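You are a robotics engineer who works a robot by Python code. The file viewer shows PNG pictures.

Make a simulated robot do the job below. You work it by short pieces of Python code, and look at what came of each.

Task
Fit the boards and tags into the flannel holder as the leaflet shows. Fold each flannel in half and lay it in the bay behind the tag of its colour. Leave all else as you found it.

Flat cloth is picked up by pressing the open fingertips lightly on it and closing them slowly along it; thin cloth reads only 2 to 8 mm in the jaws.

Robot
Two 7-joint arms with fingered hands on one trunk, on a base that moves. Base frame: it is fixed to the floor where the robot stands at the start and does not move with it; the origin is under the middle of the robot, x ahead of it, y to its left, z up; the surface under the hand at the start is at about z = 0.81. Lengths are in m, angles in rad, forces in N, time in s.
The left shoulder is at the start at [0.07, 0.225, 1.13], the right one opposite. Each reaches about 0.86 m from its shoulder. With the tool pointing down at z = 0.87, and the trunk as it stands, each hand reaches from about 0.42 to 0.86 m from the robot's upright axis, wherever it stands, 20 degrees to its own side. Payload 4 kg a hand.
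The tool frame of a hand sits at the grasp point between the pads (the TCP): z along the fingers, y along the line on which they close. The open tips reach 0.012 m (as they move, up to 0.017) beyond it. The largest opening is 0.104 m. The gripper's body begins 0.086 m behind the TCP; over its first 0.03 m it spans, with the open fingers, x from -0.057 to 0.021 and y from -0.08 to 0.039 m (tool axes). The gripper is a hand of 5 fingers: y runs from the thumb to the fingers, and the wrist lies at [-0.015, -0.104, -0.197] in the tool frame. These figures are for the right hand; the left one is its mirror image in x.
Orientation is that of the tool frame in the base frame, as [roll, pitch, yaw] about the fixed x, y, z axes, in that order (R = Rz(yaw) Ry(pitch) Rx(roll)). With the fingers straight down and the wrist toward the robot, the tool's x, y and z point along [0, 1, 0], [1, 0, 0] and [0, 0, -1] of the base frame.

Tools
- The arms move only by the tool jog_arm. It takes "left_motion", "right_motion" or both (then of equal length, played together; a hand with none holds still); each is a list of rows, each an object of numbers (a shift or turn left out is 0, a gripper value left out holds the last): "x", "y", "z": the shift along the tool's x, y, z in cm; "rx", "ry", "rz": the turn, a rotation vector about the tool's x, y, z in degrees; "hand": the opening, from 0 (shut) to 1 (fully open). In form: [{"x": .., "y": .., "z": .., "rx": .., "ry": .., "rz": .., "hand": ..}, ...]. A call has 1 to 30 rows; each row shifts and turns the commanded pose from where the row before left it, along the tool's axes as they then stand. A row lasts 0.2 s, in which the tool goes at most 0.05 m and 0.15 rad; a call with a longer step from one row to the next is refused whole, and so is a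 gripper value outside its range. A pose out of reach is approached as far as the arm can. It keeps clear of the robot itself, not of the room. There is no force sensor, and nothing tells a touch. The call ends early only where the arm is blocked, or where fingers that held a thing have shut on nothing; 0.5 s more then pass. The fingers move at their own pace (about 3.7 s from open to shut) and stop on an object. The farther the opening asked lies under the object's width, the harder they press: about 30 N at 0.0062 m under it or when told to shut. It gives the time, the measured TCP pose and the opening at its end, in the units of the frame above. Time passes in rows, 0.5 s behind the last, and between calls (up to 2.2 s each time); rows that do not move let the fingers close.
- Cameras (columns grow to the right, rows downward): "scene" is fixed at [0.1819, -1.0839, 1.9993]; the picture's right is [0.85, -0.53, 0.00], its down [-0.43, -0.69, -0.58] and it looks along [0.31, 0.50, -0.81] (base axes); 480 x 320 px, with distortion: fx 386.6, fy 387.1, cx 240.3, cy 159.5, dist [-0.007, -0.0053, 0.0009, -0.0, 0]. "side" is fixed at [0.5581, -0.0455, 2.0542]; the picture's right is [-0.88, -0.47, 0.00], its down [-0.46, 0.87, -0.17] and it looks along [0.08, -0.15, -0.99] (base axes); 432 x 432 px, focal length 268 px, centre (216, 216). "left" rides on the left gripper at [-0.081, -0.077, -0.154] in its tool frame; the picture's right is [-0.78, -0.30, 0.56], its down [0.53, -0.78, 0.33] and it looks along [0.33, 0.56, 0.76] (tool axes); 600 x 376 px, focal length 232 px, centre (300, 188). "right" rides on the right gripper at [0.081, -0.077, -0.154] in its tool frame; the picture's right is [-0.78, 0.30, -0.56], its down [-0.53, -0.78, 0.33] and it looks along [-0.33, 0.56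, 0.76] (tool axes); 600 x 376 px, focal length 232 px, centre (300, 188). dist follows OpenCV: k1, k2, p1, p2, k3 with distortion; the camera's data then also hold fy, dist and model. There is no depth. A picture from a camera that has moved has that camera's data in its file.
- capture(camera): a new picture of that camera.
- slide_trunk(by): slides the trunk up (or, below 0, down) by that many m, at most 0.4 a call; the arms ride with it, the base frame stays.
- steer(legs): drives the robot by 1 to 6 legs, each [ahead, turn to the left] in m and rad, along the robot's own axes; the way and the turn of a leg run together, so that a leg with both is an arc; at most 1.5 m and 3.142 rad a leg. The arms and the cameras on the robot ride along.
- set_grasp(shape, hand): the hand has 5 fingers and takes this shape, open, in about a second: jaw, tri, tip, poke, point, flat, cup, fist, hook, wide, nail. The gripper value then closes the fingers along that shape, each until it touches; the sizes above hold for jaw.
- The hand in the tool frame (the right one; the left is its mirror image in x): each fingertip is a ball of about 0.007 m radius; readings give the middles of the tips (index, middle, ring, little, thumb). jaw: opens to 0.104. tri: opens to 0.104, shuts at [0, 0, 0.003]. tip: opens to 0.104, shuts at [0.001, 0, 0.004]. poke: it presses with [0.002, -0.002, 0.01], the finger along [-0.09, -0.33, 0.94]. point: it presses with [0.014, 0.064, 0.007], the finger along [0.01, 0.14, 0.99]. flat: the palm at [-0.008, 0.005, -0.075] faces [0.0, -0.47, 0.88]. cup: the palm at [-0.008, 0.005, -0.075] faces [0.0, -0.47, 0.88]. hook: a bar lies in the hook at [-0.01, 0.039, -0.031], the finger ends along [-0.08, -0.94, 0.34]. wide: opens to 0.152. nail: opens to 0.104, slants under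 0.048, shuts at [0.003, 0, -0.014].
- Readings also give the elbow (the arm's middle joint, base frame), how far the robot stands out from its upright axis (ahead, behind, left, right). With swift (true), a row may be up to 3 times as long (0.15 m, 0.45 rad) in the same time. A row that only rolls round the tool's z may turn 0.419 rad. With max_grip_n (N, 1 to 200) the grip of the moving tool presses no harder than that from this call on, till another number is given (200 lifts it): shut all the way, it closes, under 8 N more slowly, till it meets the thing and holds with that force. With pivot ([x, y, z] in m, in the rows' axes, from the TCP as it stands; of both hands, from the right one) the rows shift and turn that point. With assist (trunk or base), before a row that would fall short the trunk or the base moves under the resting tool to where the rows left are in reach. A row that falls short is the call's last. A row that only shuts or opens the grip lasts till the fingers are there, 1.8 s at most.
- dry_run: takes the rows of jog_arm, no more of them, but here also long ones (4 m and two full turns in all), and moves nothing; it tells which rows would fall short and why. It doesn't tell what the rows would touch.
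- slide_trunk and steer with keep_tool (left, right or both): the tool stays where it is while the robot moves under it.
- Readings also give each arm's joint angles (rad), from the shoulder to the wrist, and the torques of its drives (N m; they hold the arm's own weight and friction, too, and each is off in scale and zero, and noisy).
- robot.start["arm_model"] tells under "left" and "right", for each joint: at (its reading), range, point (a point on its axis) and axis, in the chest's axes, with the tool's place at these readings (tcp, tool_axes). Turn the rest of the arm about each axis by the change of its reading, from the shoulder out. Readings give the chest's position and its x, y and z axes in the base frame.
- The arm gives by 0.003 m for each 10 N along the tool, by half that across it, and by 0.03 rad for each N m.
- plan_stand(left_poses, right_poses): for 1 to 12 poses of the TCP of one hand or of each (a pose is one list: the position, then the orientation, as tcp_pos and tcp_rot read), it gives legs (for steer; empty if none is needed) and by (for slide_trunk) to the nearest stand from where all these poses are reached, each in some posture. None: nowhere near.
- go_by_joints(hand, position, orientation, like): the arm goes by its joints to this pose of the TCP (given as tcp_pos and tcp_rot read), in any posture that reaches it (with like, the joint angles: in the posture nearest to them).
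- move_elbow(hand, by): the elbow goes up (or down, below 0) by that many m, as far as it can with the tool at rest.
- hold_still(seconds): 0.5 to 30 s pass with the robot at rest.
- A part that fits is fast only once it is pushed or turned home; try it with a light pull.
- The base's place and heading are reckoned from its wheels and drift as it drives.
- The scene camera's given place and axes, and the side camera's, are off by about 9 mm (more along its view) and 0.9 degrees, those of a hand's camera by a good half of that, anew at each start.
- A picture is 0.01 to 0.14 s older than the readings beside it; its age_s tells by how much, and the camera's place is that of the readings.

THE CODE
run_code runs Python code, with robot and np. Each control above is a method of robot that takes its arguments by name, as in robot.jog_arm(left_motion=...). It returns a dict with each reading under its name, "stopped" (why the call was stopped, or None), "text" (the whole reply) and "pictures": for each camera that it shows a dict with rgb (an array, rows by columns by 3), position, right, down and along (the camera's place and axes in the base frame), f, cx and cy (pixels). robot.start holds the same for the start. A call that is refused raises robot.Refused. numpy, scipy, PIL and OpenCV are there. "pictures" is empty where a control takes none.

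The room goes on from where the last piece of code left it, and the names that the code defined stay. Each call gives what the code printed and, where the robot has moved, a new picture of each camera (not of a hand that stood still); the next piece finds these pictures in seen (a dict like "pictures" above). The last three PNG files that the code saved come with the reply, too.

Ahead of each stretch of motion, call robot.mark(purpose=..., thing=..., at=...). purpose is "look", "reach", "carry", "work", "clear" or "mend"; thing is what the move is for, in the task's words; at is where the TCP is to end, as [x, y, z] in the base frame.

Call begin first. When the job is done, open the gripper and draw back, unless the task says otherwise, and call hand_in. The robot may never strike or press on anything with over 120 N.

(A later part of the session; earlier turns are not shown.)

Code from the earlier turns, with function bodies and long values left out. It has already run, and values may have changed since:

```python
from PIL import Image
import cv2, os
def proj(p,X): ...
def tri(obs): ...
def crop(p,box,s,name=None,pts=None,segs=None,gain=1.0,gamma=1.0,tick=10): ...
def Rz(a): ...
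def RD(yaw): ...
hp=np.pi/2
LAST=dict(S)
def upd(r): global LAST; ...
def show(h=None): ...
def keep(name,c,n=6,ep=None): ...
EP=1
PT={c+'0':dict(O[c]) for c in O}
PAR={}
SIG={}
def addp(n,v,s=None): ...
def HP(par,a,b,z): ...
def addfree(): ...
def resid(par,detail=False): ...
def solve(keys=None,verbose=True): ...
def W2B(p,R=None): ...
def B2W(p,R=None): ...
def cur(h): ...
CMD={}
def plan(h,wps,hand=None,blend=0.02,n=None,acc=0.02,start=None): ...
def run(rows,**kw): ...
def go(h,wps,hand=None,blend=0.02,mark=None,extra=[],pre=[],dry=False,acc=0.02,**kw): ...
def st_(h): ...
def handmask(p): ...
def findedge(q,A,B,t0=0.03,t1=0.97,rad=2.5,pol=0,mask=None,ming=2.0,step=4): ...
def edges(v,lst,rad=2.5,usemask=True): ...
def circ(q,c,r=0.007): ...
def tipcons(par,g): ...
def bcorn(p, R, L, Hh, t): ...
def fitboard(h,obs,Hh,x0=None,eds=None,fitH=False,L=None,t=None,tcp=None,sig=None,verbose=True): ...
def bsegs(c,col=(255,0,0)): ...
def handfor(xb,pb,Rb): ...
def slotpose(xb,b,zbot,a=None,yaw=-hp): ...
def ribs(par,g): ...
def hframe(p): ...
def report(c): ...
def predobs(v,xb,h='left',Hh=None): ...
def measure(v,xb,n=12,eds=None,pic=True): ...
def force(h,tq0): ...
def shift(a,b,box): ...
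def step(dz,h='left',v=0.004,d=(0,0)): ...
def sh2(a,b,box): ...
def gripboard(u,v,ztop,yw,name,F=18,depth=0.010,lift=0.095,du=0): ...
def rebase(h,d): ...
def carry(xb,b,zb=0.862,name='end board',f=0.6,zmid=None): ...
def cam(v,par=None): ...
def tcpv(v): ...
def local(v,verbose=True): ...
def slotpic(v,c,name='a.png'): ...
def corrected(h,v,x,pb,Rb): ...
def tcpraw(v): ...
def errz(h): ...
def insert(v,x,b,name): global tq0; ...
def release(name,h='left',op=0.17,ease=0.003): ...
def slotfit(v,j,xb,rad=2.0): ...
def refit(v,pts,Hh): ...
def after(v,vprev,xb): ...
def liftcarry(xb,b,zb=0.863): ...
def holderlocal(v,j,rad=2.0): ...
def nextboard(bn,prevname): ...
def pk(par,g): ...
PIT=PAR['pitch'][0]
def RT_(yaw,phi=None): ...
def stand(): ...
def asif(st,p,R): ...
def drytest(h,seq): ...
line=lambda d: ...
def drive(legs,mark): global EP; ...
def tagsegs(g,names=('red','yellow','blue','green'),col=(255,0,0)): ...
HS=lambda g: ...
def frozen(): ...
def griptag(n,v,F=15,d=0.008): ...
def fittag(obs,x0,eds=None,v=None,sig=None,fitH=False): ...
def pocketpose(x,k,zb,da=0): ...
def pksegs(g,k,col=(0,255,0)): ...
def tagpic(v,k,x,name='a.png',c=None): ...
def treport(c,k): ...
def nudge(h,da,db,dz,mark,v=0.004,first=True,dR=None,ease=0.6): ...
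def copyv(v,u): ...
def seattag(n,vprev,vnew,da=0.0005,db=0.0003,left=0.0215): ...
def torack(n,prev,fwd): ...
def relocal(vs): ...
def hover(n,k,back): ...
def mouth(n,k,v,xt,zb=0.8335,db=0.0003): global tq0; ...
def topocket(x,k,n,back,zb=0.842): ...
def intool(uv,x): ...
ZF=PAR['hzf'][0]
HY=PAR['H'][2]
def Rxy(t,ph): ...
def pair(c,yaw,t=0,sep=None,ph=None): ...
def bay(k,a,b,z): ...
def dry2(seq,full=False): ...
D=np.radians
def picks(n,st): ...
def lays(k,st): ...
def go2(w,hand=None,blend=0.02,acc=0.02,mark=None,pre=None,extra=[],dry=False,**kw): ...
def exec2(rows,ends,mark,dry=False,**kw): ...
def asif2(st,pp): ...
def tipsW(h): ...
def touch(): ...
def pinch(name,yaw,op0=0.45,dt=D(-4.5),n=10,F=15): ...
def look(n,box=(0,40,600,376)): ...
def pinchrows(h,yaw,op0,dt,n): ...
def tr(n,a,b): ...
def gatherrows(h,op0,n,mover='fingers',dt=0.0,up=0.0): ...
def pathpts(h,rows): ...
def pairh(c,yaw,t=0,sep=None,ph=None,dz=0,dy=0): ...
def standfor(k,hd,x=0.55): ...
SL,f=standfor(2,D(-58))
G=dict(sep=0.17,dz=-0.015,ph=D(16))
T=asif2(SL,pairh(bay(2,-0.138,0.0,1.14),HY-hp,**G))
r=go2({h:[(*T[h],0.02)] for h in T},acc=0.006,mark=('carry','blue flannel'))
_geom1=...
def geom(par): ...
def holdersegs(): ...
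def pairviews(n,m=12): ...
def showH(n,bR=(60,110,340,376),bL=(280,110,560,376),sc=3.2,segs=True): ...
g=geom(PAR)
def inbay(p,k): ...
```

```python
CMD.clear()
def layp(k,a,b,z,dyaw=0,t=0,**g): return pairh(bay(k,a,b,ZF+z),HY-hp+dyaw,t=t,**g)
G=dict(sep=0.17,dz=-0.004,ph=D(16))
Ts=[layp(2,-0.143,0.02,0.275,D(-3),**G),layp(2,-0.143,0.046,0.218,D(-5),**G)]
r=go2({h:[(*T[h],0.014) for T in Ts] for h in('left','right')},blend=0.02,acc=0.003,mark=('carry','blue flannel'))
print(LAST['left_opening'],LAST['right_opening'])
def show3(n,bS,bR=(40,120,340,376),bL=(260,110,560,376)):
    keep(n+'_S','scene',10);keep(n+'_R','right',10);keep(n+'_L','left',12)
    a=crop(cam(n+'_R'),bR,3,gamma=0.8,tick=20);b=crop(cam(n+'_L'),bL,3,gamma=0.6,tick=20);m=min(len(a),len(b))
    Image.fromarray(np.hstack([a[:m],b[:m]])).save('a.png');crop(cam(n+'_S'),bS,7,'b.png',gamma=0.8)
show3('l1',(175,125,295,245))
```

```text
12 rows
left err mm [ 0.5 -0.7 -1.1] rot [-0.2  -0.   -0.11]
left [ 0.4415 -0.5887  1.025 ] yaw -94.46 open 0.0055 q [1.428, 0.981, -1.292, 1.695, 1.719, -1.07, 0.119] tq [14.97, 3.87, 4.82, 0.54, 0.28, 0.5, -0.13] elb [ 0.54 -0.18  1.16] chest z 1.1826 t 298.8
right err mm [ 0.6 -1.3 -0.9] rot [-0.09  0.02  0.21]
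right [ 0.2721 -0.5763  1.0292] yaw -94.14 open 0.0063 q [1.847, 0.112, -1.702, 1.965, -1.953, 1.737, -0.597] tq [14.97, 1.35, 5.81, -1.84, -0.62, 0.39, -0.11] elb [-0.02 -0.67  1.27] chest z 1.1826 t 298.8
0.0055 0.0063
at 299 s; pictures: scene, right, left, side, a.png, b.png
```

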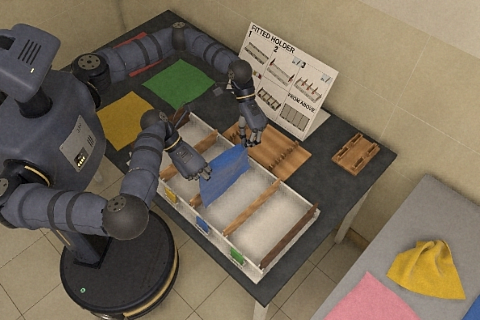

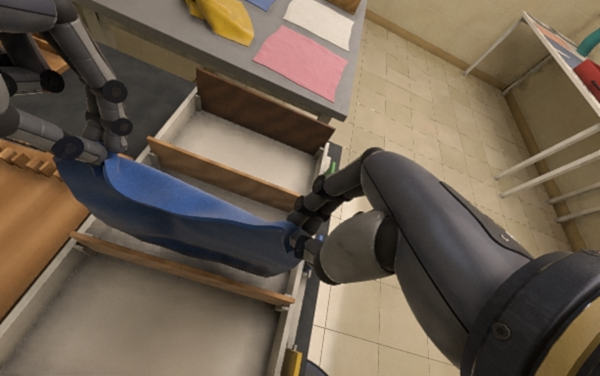

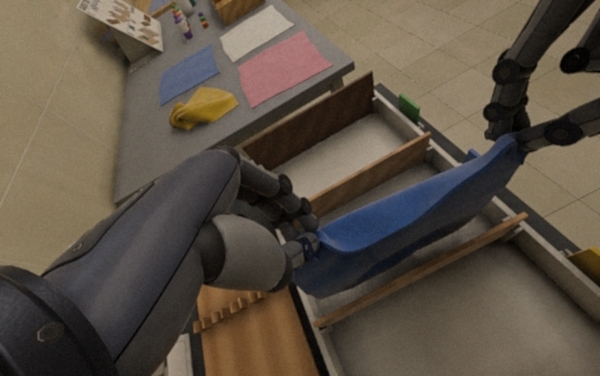

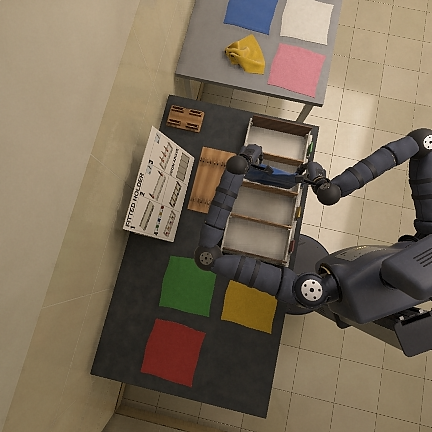

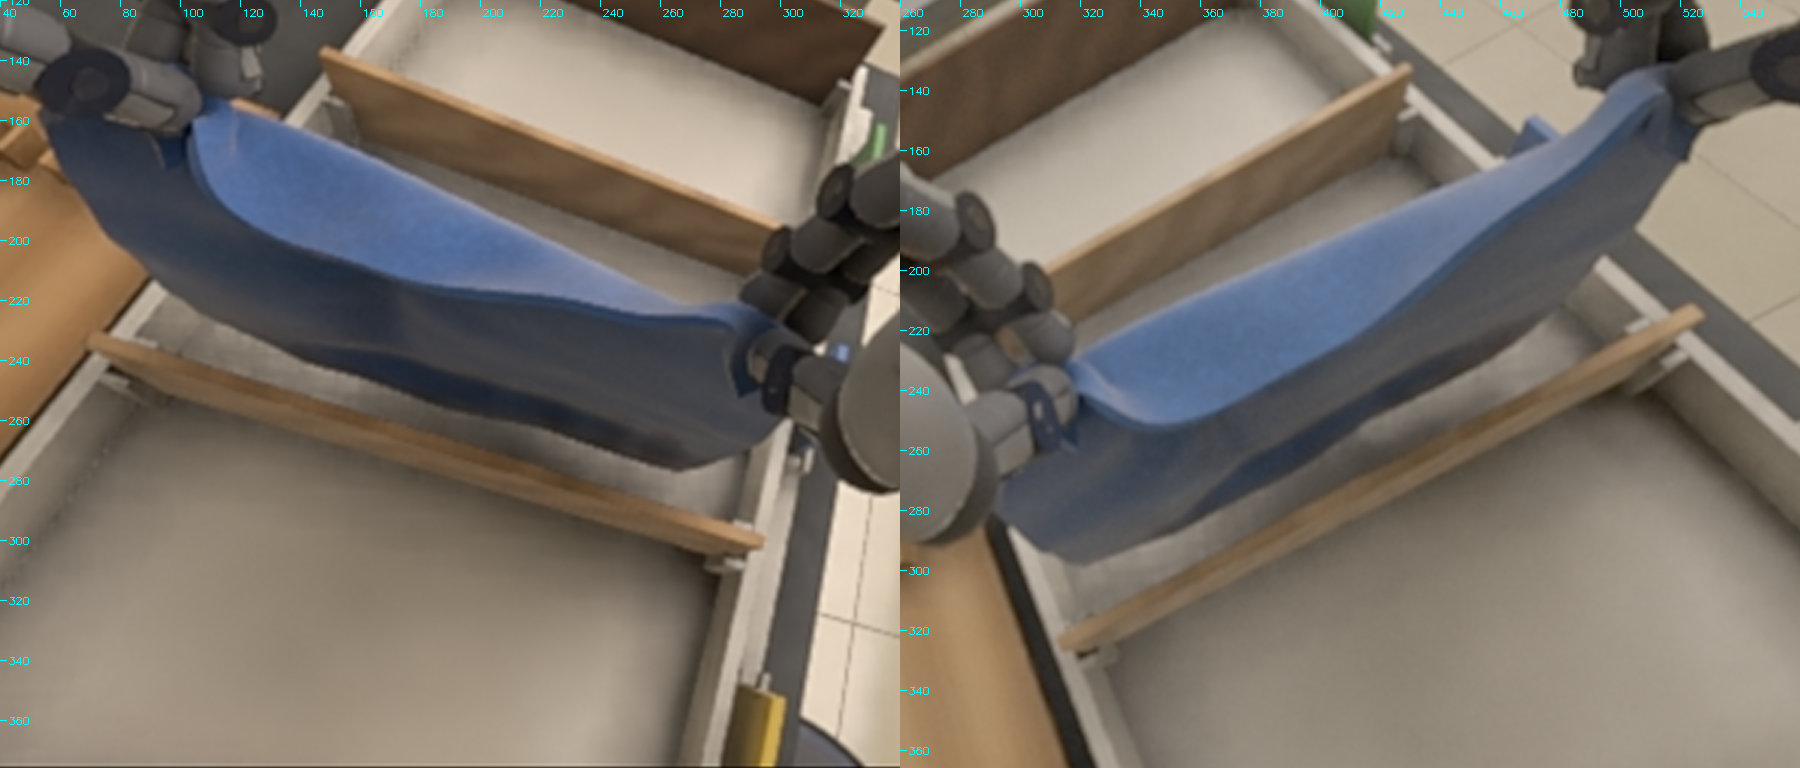

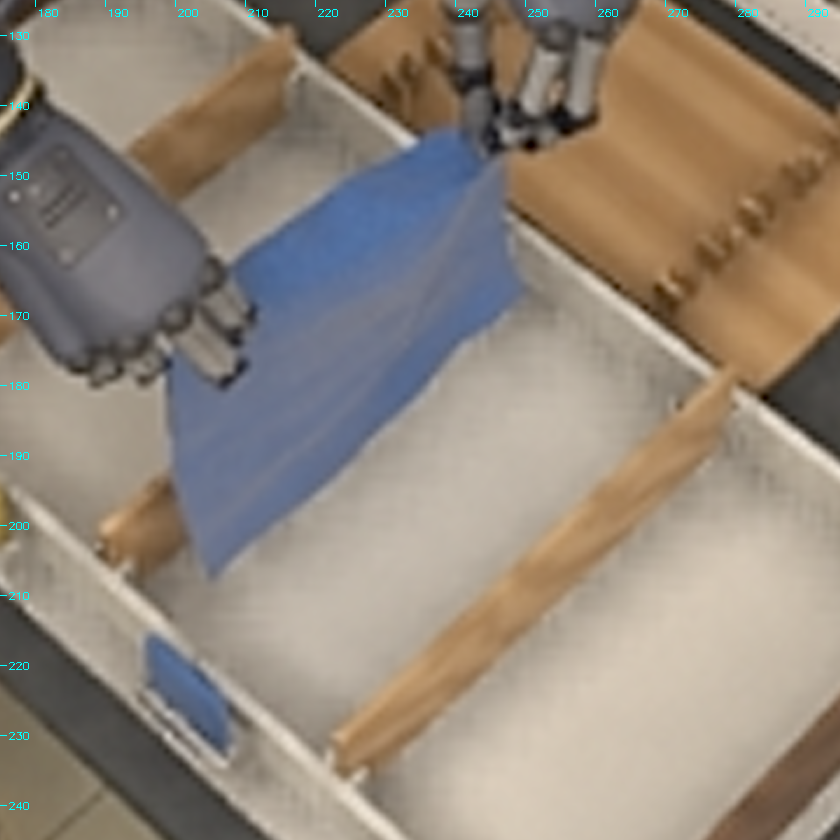

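```python
def tri2(k,*obs):
    X,res=tri([(cam(v),np.array(uv,float)) for v,uv in obs]);return inbay(X,k),[r.tolist() for r in res]
print('BL',tri2(2,('l1_L',(321,298)),('l1_S',(249.7,166.3))));print('BR',tri2(2,('l1_R',(267,277)),('l1_S',(205.5,207.7))))
print('mid',tri2(2,('l1_R',(180,252)),('l1_S',(228,187))))
for h in('left','right'): print(h,inbay(cur(h)[0],2))
g=geom(PAR);print(proj(cam('l1_S'),g['dF3']),proj(cam('l1_S'),g['dN3']),proj(cam('l1_S'),g['dN2']),proj(cam('l1_R'),g['dN2']),proj(cam('l1_L'),g['dF2']))
```

```text
BL (array([-0.0152,  0.0482,  0.0252]), [[0.1, 0.0], [0.1, -0.0]])
BR (array([-0.2412,  0.0474,  0.015 ]), [[-0.5, -0.8], [-0.4, 0.1]])
mid (array([-0.115 ,  0.0518,  0.0035]), [[4.4, 3.6], [2.0, -1.2]])
left [-0.0579  0.0379  0.2149]
right [-0.2271  0.0521  0.2191]
[279.6142 177.9751] [223.1019 231.7215] [189.5761 201.4504] [294.0624 301.3532] [313.3305 324.8082]
at 299 s; pictures: none, as the robot has not moved
```

```python
def lay2(k,a,bl,zl,br,zr,t=0,sep=0.17,ph=D(16)):
    dy=np.arcsin((bl-br)/sep);return pairh(bay(k,a,(bl+br)/2,ZF+(zl+zr)/2),HY-hp+dy,t=t,sep=sep,ph=ph,dz=zl-zr)
LL,LR=0.191,0.203
Ts=[(lay2(2,-0.141,0.046,LL+0.004,0.060,LR+0.004),0.008),(lay2(2,-0.141,0.028,LL-0.012,0.041,LR-0.012),0.012),(lay2(2,-0.141,-0.044,LL-0.090,-0.040,LR-0.090),0.016)]
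r=go2({h:[(*T[h],s_) for T,s_ in Ts] for h in('left','right')},blend=0.006,acc=0.004,mark=('work','blue flannel'))
print(LAST['left_opening'],LAST['right_opening']);show3('l2',(175,125,295,245))
```

```text
13 rows
left err mm [ 0.3 -0.8 -0.8] rot [-0.2   0.1   0.08]
left [ 0.4446 -0.6713  0.9103] yaw -90.62 open 0.0055 q [1.295, 0.737, -1.389, 1.386, 1.611, -0.864, 0.068] tq [16.97, 4.5, 4.32, 1.17, 0.14, 0.63, -0.12] elb [ 0.52 -0.26  1.11] chest z 1.179 t 302.3
right err mm [ 0.3 -1.9 -0.8] rot [-0.2   0.01 -0.03]
right [ 0.2746 -0.6704  0.9223] yaw -90.74 open 0.0055 q [1.688, 0.25, -1.922, 1.84, -2.231, 1.443, -0.749] tq [16.08, -0.73, 6.2, -0.74, -0.8, 0.29, -0.06] elb [-0.05 -0.7   1.21] chest z 1.179 t 302.3
0.0055 0.0055
at 303 s; pictures: scene, right, left, side, a.png, b.png
```

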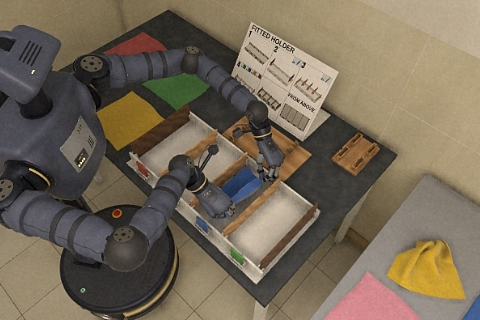

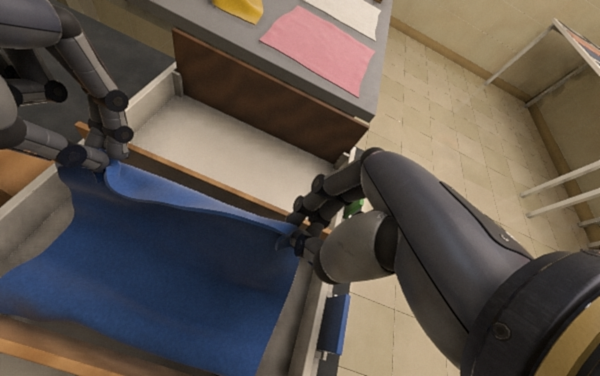

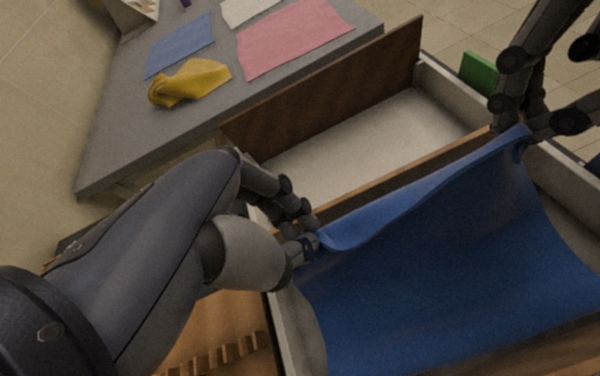

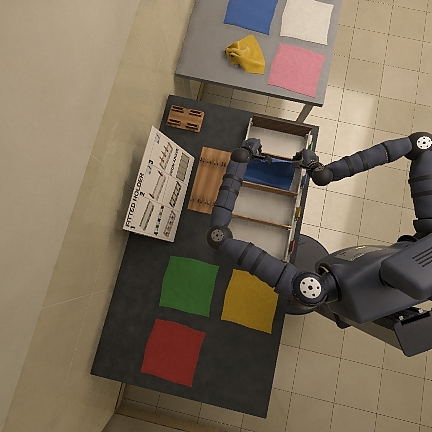

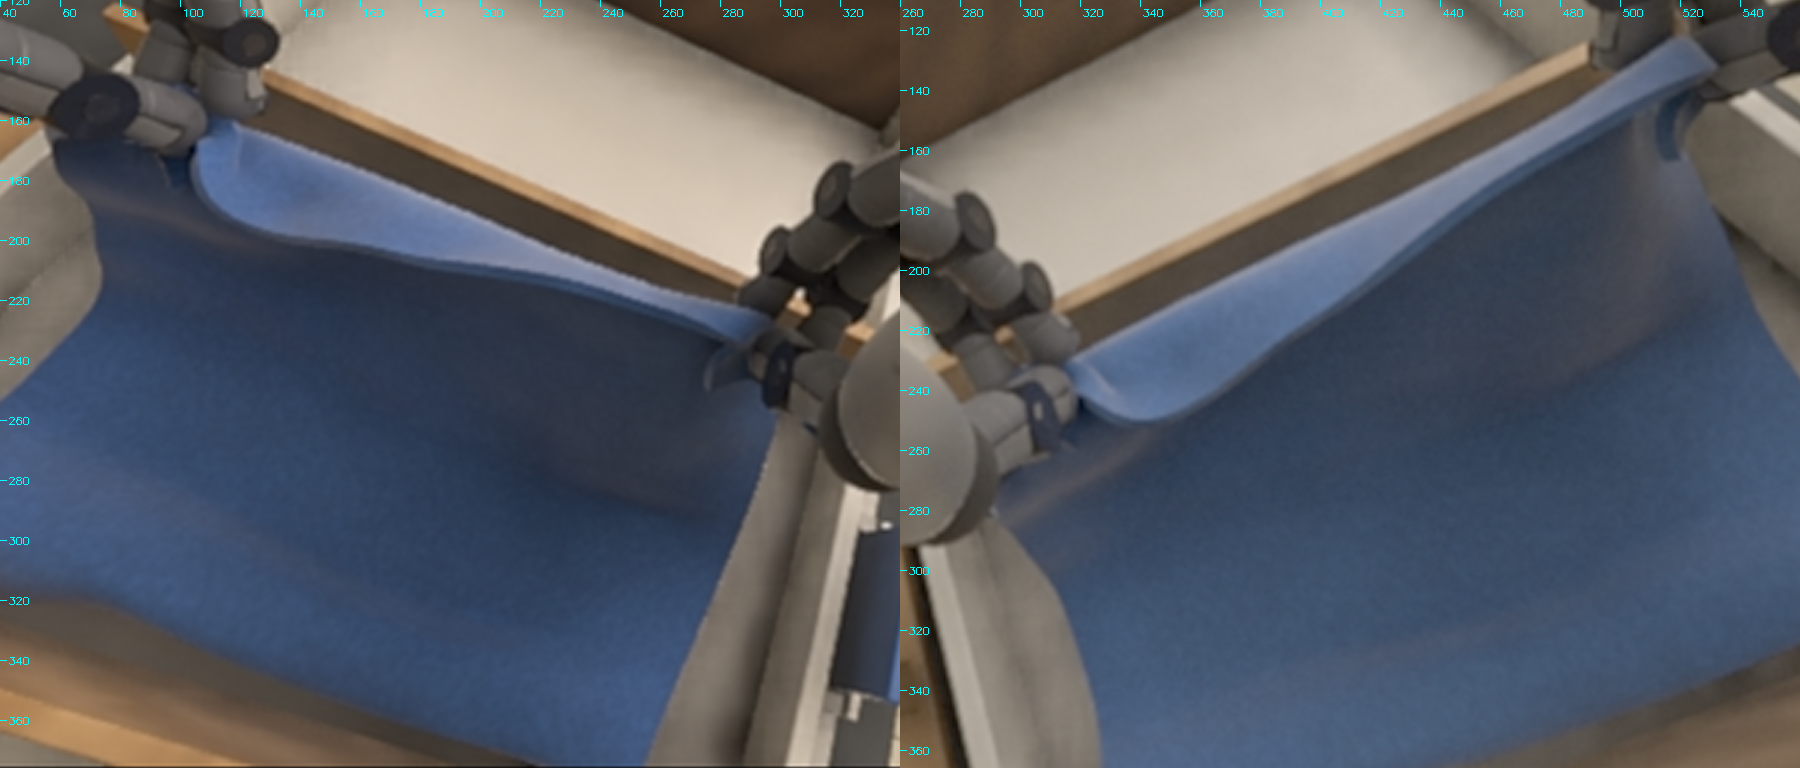

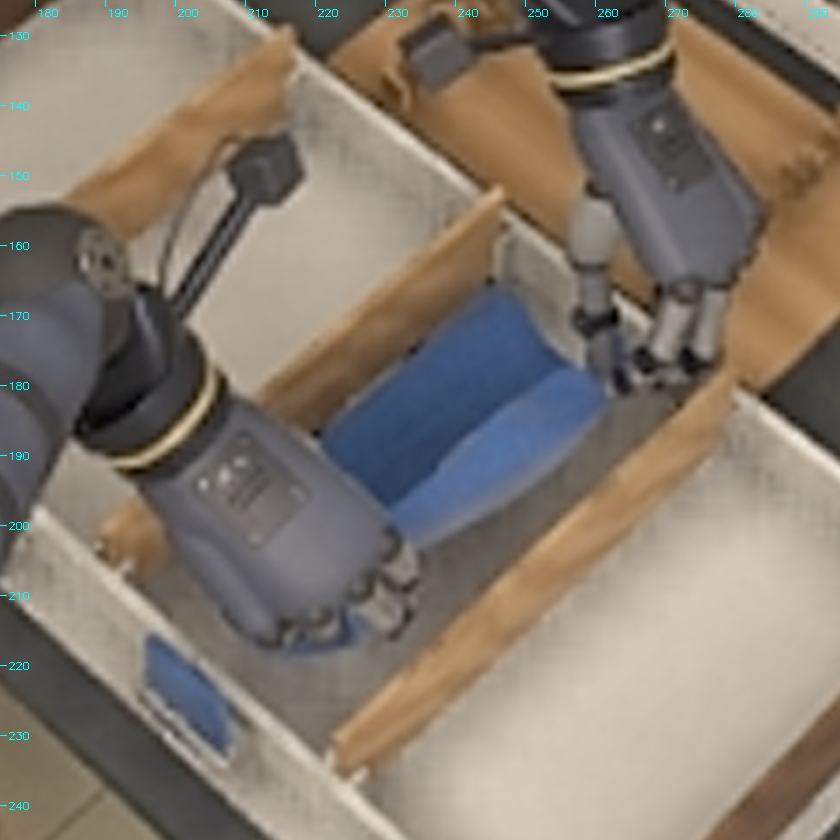

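```python
def bayortho(v,k,z=0.002,res=0.0005,gamma=0.6,ar=(-0.31,0.02),br=(-0.1,0.1)):
    q=cam(v);A=np.arange(ar[1],ar[0],-res);Bq=np.arange(br[1],br[0],-res);o=bay(k,0,0,ZF+z);M=Rz(HY)
    Gd=o+np.stack(list(np.meshgrid(A,Bq,indexing='ij'))+[np.zeros((len(A),len(Bq)))],-1)@M.T
    uv=proj(q,Gd).astype(np.float32);im=cv2.remap((255*(q['rgb']/255.)**gamma).astype(np.uint8),uv[...,0],uv[...,1],cv2.INTER_CUBIC)
    for a in np.arange(-0.28,0.001,0.04): r_=int(round((ar[1]-a)/res));im[min(r_,len(im)-1),::6]=(0,255,255);cv2.putText(im,'%d'%round(a*1000),(2,r_-2),0,0.4,(255,0,0),1)
    for b in(-0.075,-0.05,-0.025,0,0.025,0.05,0.075): c_=int(round((br[1]-b)/res));im[::6,min(c_,im.shape[1]-1)]=(255,0,0) if abs(b)>0.07 else (0,255,255);cv2.putText(im,'%d'%round(b*1000),(c_+2,12),0,0.4,(255,0,0),1)
    return im
def orth4(n,k,**kw):
    keep(n+'_D','side',12);Image.fromarray(np.hstack([bayortho(n+s_,k,**kw) for s_ in('_L','_R','_S','_D')])).save('c.png')
orth4('l2',2)
print(tri2(2,('l2_R',(97,182)),('l2_L',(318,260))),tri2(2,('l2_R',(276,250)),('l2_L',(516,163))))
print(tri2(2,('l2_R',(135,200)),('l2_L',(345,250))),tri2(2,('l2_R',(200,211)),('l2_L',(425,195))))
```

```text
(array([-0.0576, -0.0321,  0.0773]), [[-0.3, 0.4], [-0.2, -0.5]]) (array([-0.2137, -0.0298,  0.0948]), [[0.1, -0.2], [0.2, 0.2]])
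(array([-0.0802, -0.0367,  0.0553]), [[-0.2, 0.3], [-0.2, -0.3]]) (array([-0.1471, -0.0317,  0.1078]), [[0.2, -0.4], [0.2, 0.4]])
at 303 s; pictures: c.png
```

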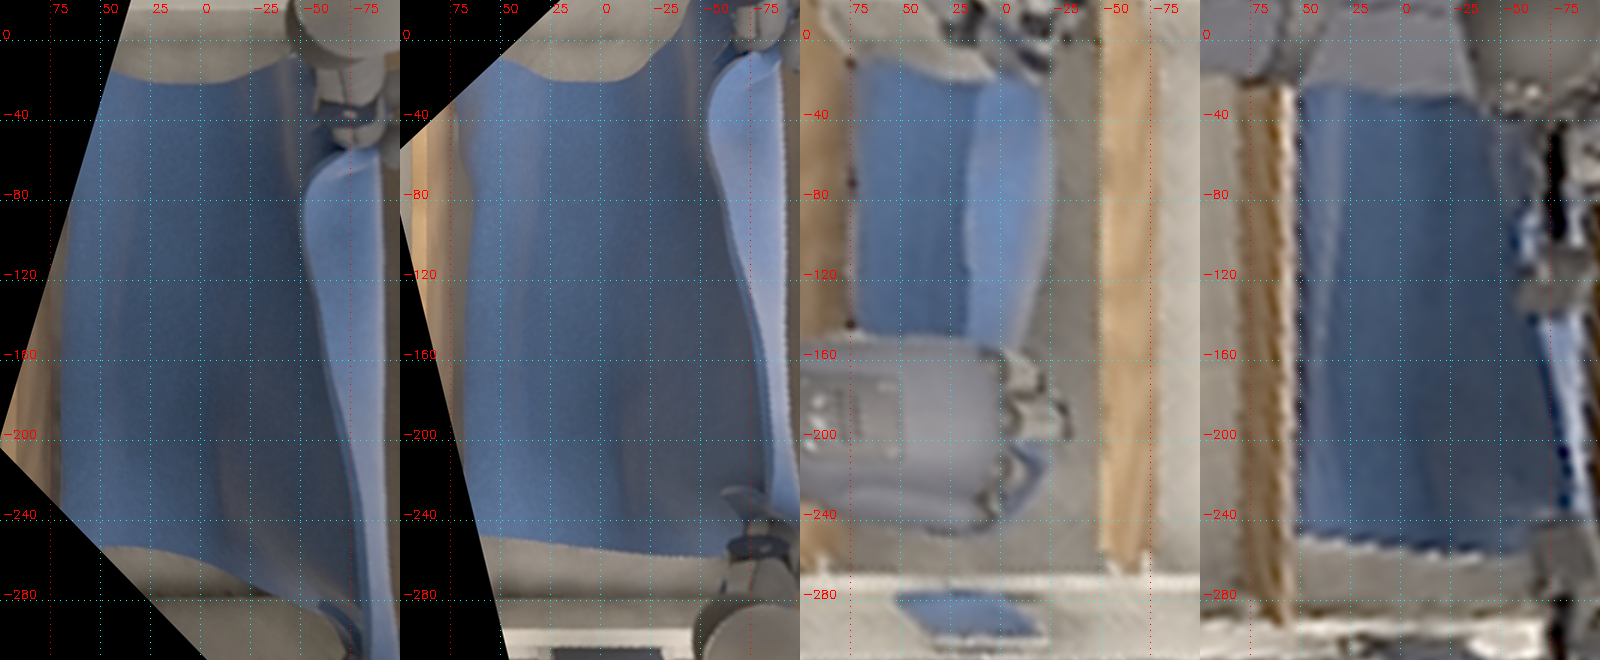

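```python
Ts=[(lay2(2,-0.141,-0.036,0.083,-0.033,0.096,t=D(2)),0.01),(lay2(2,-0.140,-0.005,0.066,0.002,0.076,t=D(8)),0.014),(lay2(2,-0.139,0.025,0.031,0.037,0.031,t=D(15)),0.012)]
r=go2({h:[(*T[h],s_) for T,s_ in Ts] for h in('left','right')},blend=0.012,acc=0.004,mark=('work','blue flannel'))
print(LAST['left_opening'],LAST['right_opening']);show3('l3',(175,125,295,245));orth4('l3',2)
```

```text
11 rows
left err mm [-0.1 -1.4 -0.6] rot [-0.19  0.31 -0.1 ]
left [ 0.4452 -0.603   0.8405] yaw -93.58 open 0.0055 q [1.239, 0.754, -1.452, 1.375, 1.616, -1.025, 0.042] tq [16.24, 3.84, 3.81, 1.03, 0.3, 0.16, -0.21] elb [ 0.52 -0.25  1.1 ] chest z 1.179 t 305.2
right err mm [ 0.1 -1.  -0.6] rot [-0.11  0.1   0.17]
right [ 0.2756 -0.5924  0.8405] yaw -93.26 open 0.0049 q [1.497, 0.199, -1.908, 1.81, -2.194, 1.358, -0.63] tq [16.07, -1.2, 6.51, 0.05, -0.65, 0.13, -0.04] elb [-0.04 -0.69  1.15] chest z 1.179 t 305.2
0.0055 0.0049
at 305 s; pictures: scene, right, left, side, a.png, b.png, c.png
```

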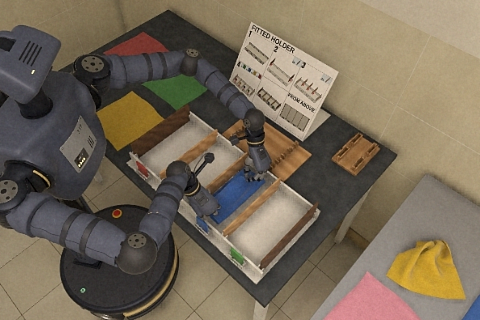

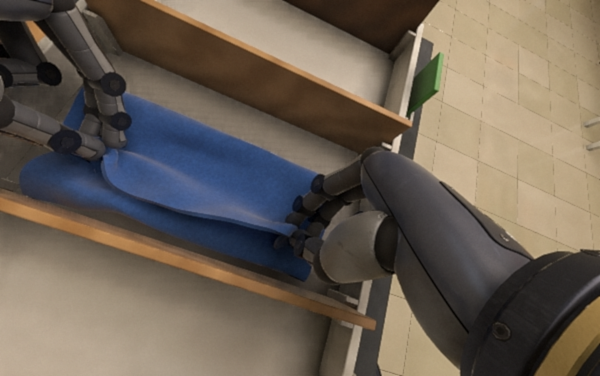

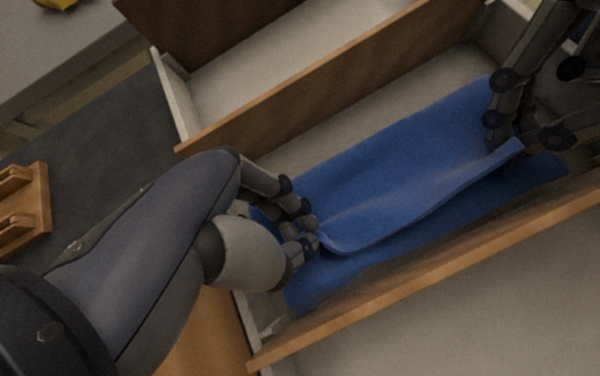

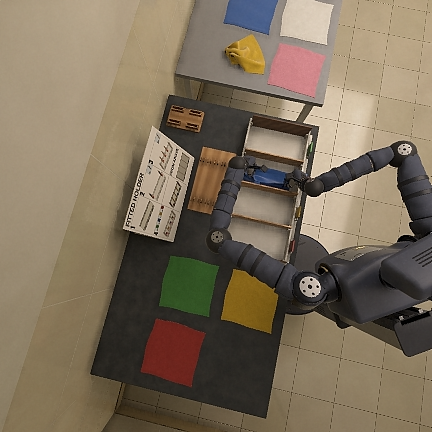

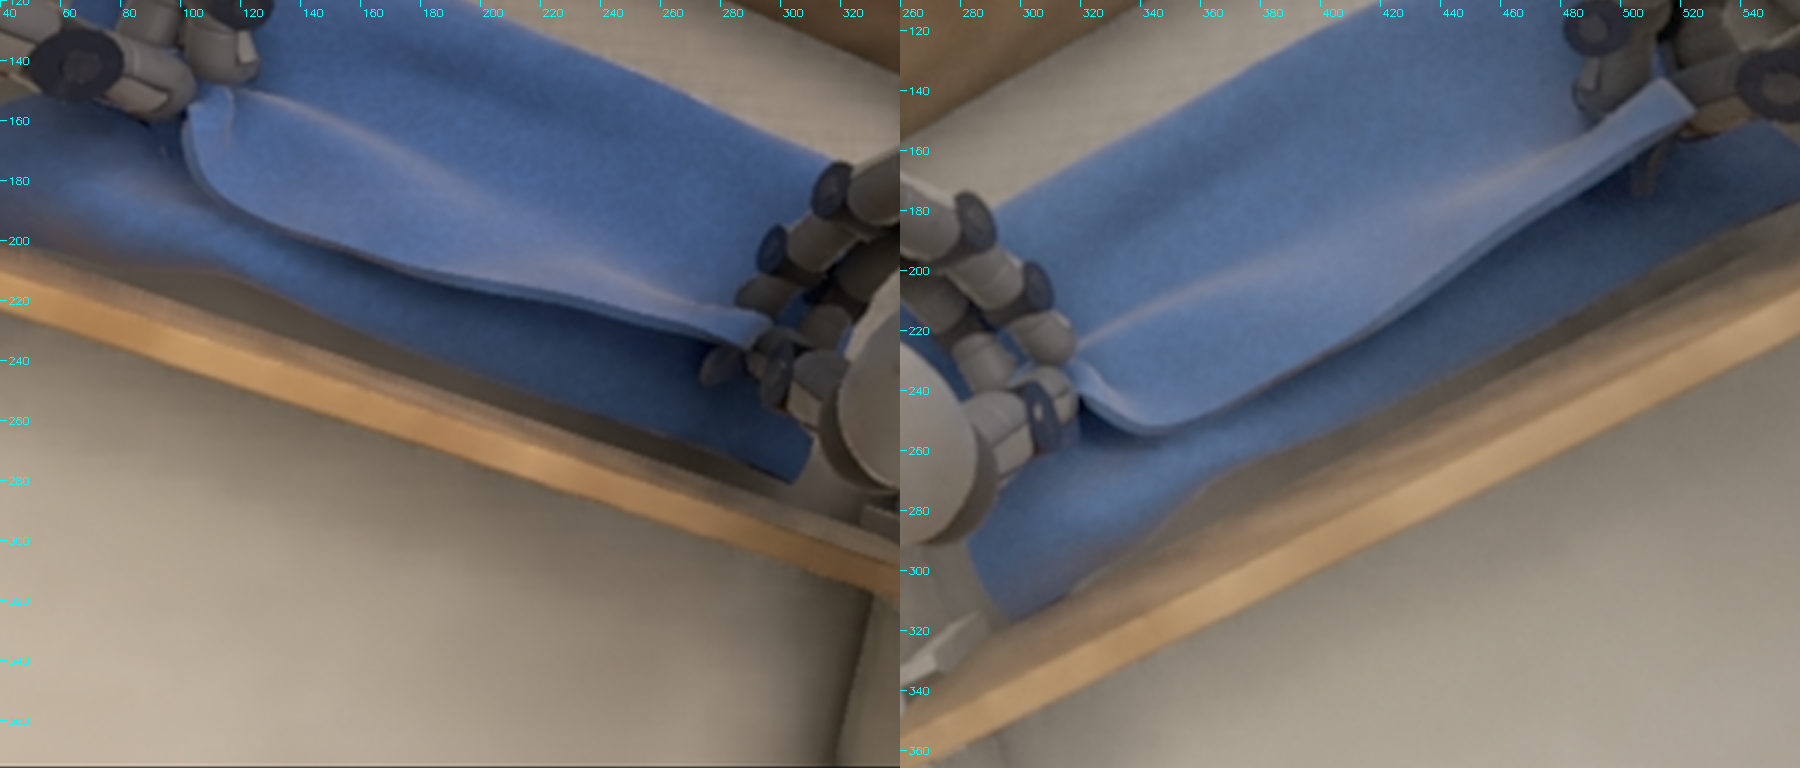

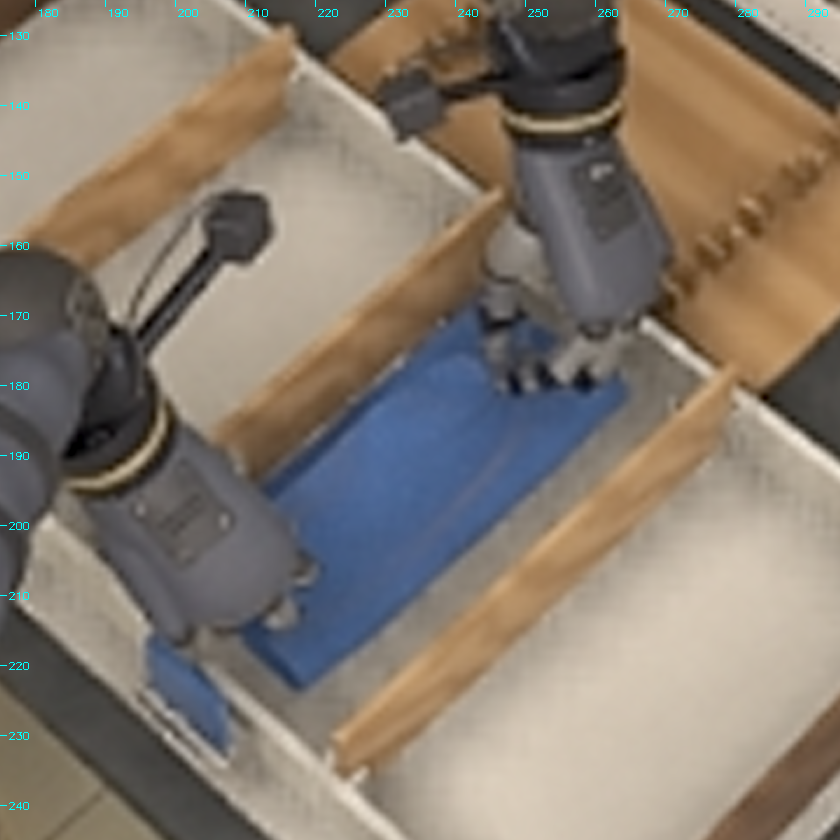

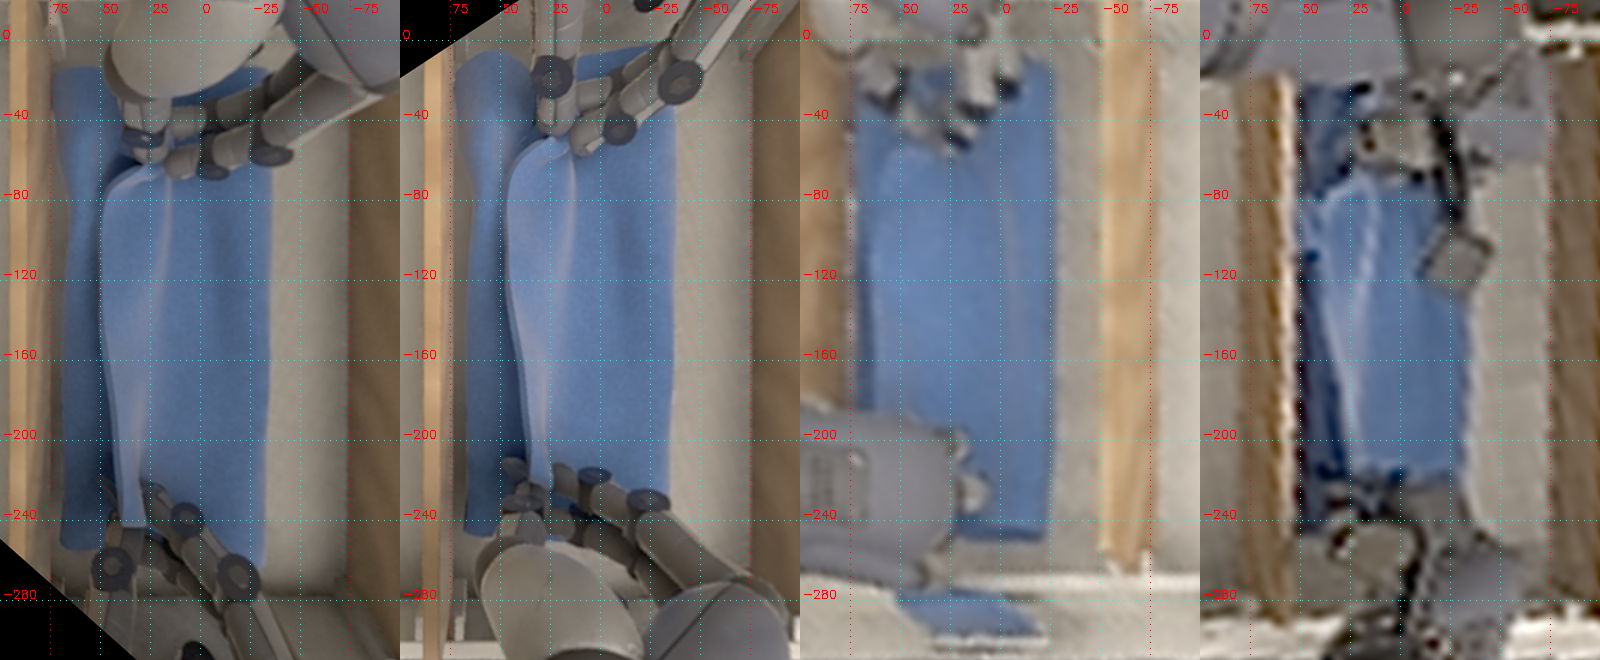

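```python
def let_go(name,op=0.22,shift=0.005,up=0.0,n=5):
    rows={};ends={}
    for h in('left','right'):
        pc,Rc=B2W(*CMD[h]);y=RD(HY-hp)[:,1]
        rows[h],ends[h]=plan(h,[(pc+y*shift+[0,0,up],Rc,0.01)],op,n=n)
    return exec2(rows,ends,('clear',name))
let_go('blue flannel');show3('l4',(175,125,295,245),bR=(20,80,340,330),bL=(240,80,580,330))
```

```text
5 rows
left err mm [-0.5 -0.7 -1.2] rot [-0.08  0.2  -0.13]
left [ 0.4448 -0.6072  0.8399] yaw -93.58 open 0.0226 q [1.239, 0.74, -1.452, 1.36, 1.616, -1.026, 0.037] tq [16.55, 4.52, 4.1, 1.35, 0.29, 0.29, -0.14] elb [ 0.52 -0.25  1.1 ] chest z 1.179 t 307.3
right err mm [-0.2 -0.9  0. ] rot [-0.11  0.1   0.17]
right [ 0.2754 -0.5974  0.8411] yaw -93.26 open 0.0247 q [1.499, 0.208, -1.908, 1.805, -2.19, 1.349, -0.642] tq [15.66, -1.51, 6.36, 0.34, -0.59, 0.18, -0.05] elb [-0.04 -0.69  1.15] chest z 1.179 t 307.3
at 307 s; pictures: scene, right, left, side, a.png, b.png
```

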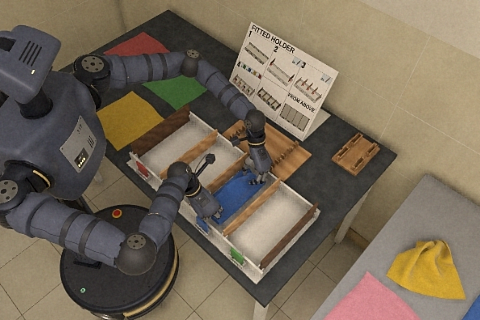

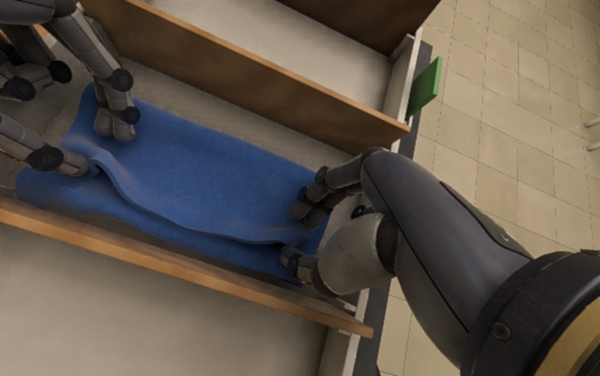

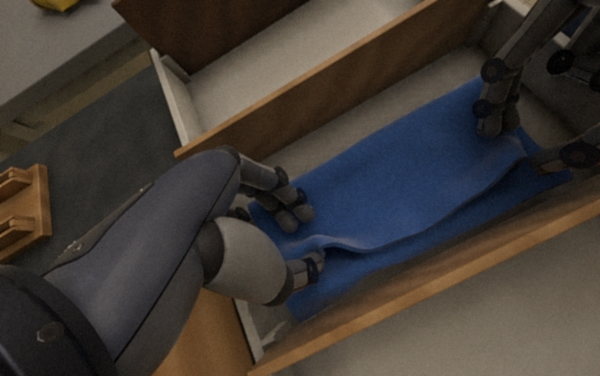

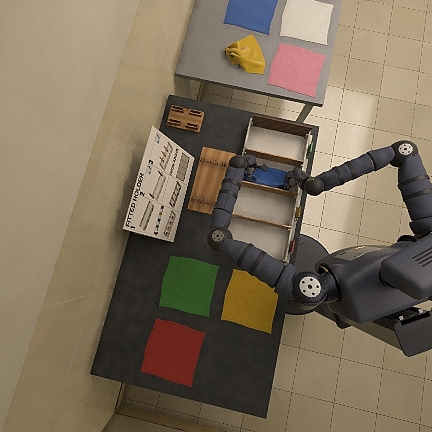

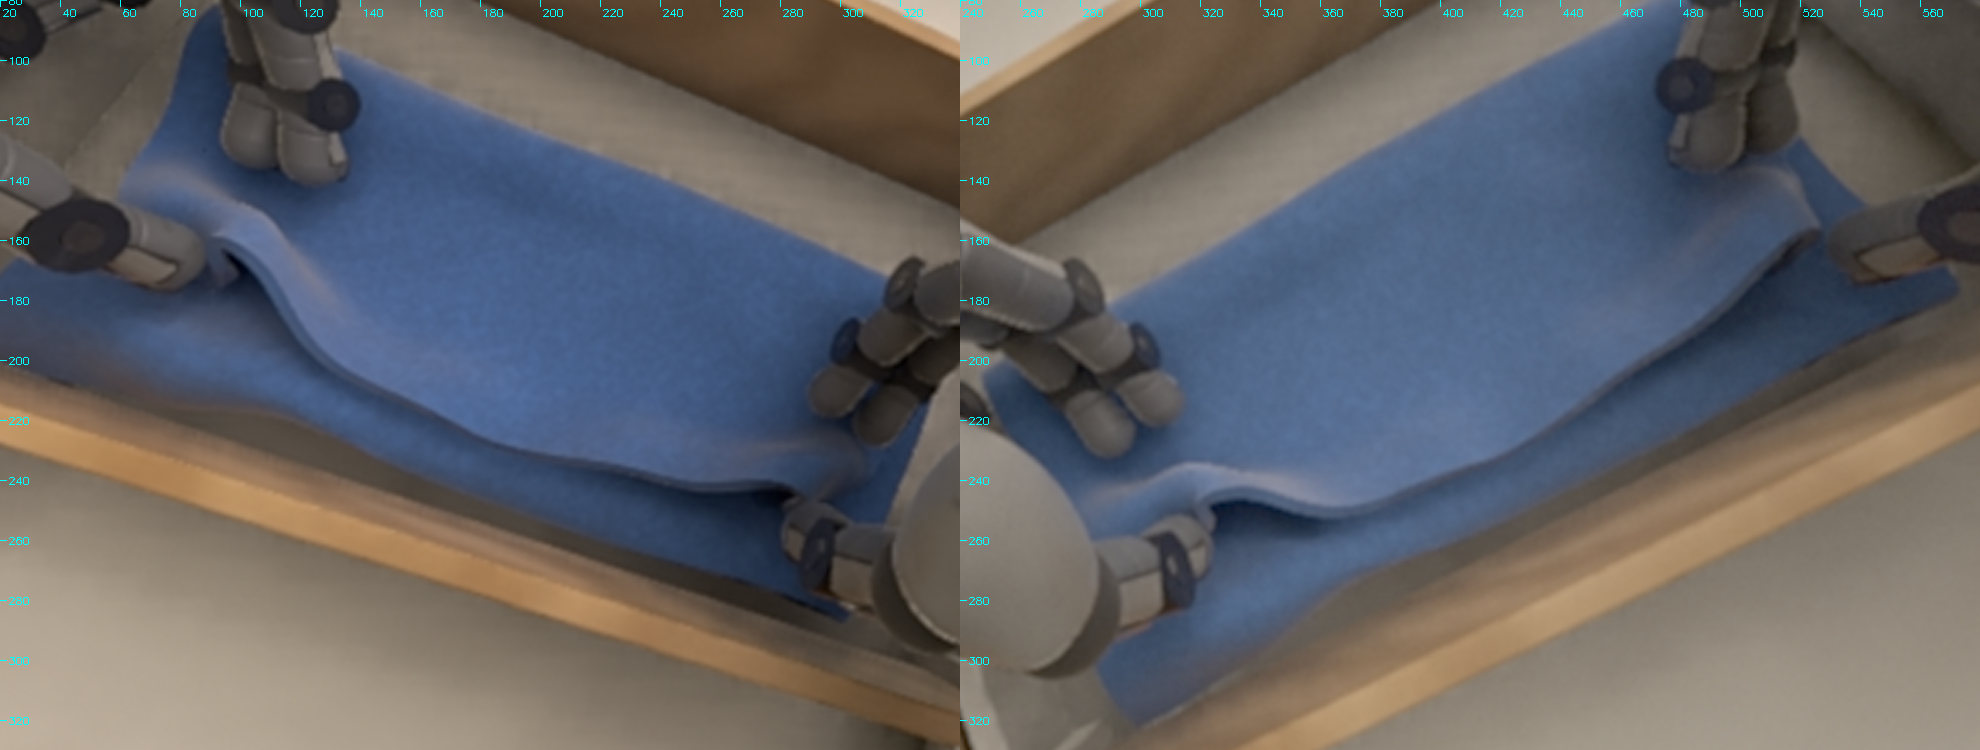

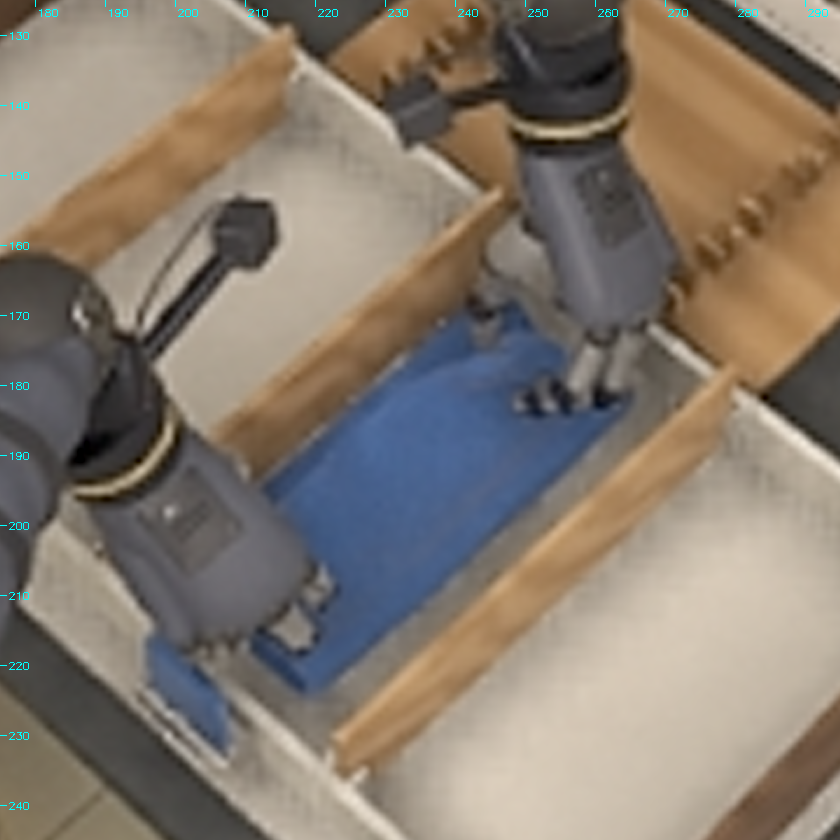

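```python
keep('l4_R','right',20);keep('l4_L','left',24)
Image.fromarray(np.vstack([np.hstack([crop(cam('l4_R'),(10,110,140,220),7,gamma=0.6),crop(cam('l4_R'),(230,190,360,300),7,gamma=0.6)]),np.hstack([crop(cam('l4_L'),(245,205,375,315),7,gamma=0.5),crop(cam('l4_L'),(450,100,580,210),7,gamma=0.5)])])).save('a.png')
orth4('l4',2,z=0.005)
for h in('left','right'): print(h,[inbay(p,2).tolist() for p in tipsW(h)[[0,1,4]]])
```

```text
left [[-0.0659, 0.0024, 0.0241], [-0.0486, 0.0016, 0.0182], [-0.0537, 0.0393, 0.0317]]
right [[-0.2153, 0.0129, 0.0254], [-0.2328, 0.0153, 0.0208], [-0.2217, 0.051, 0.0334]]
at 307 s; pictures: a.png, c.png
```

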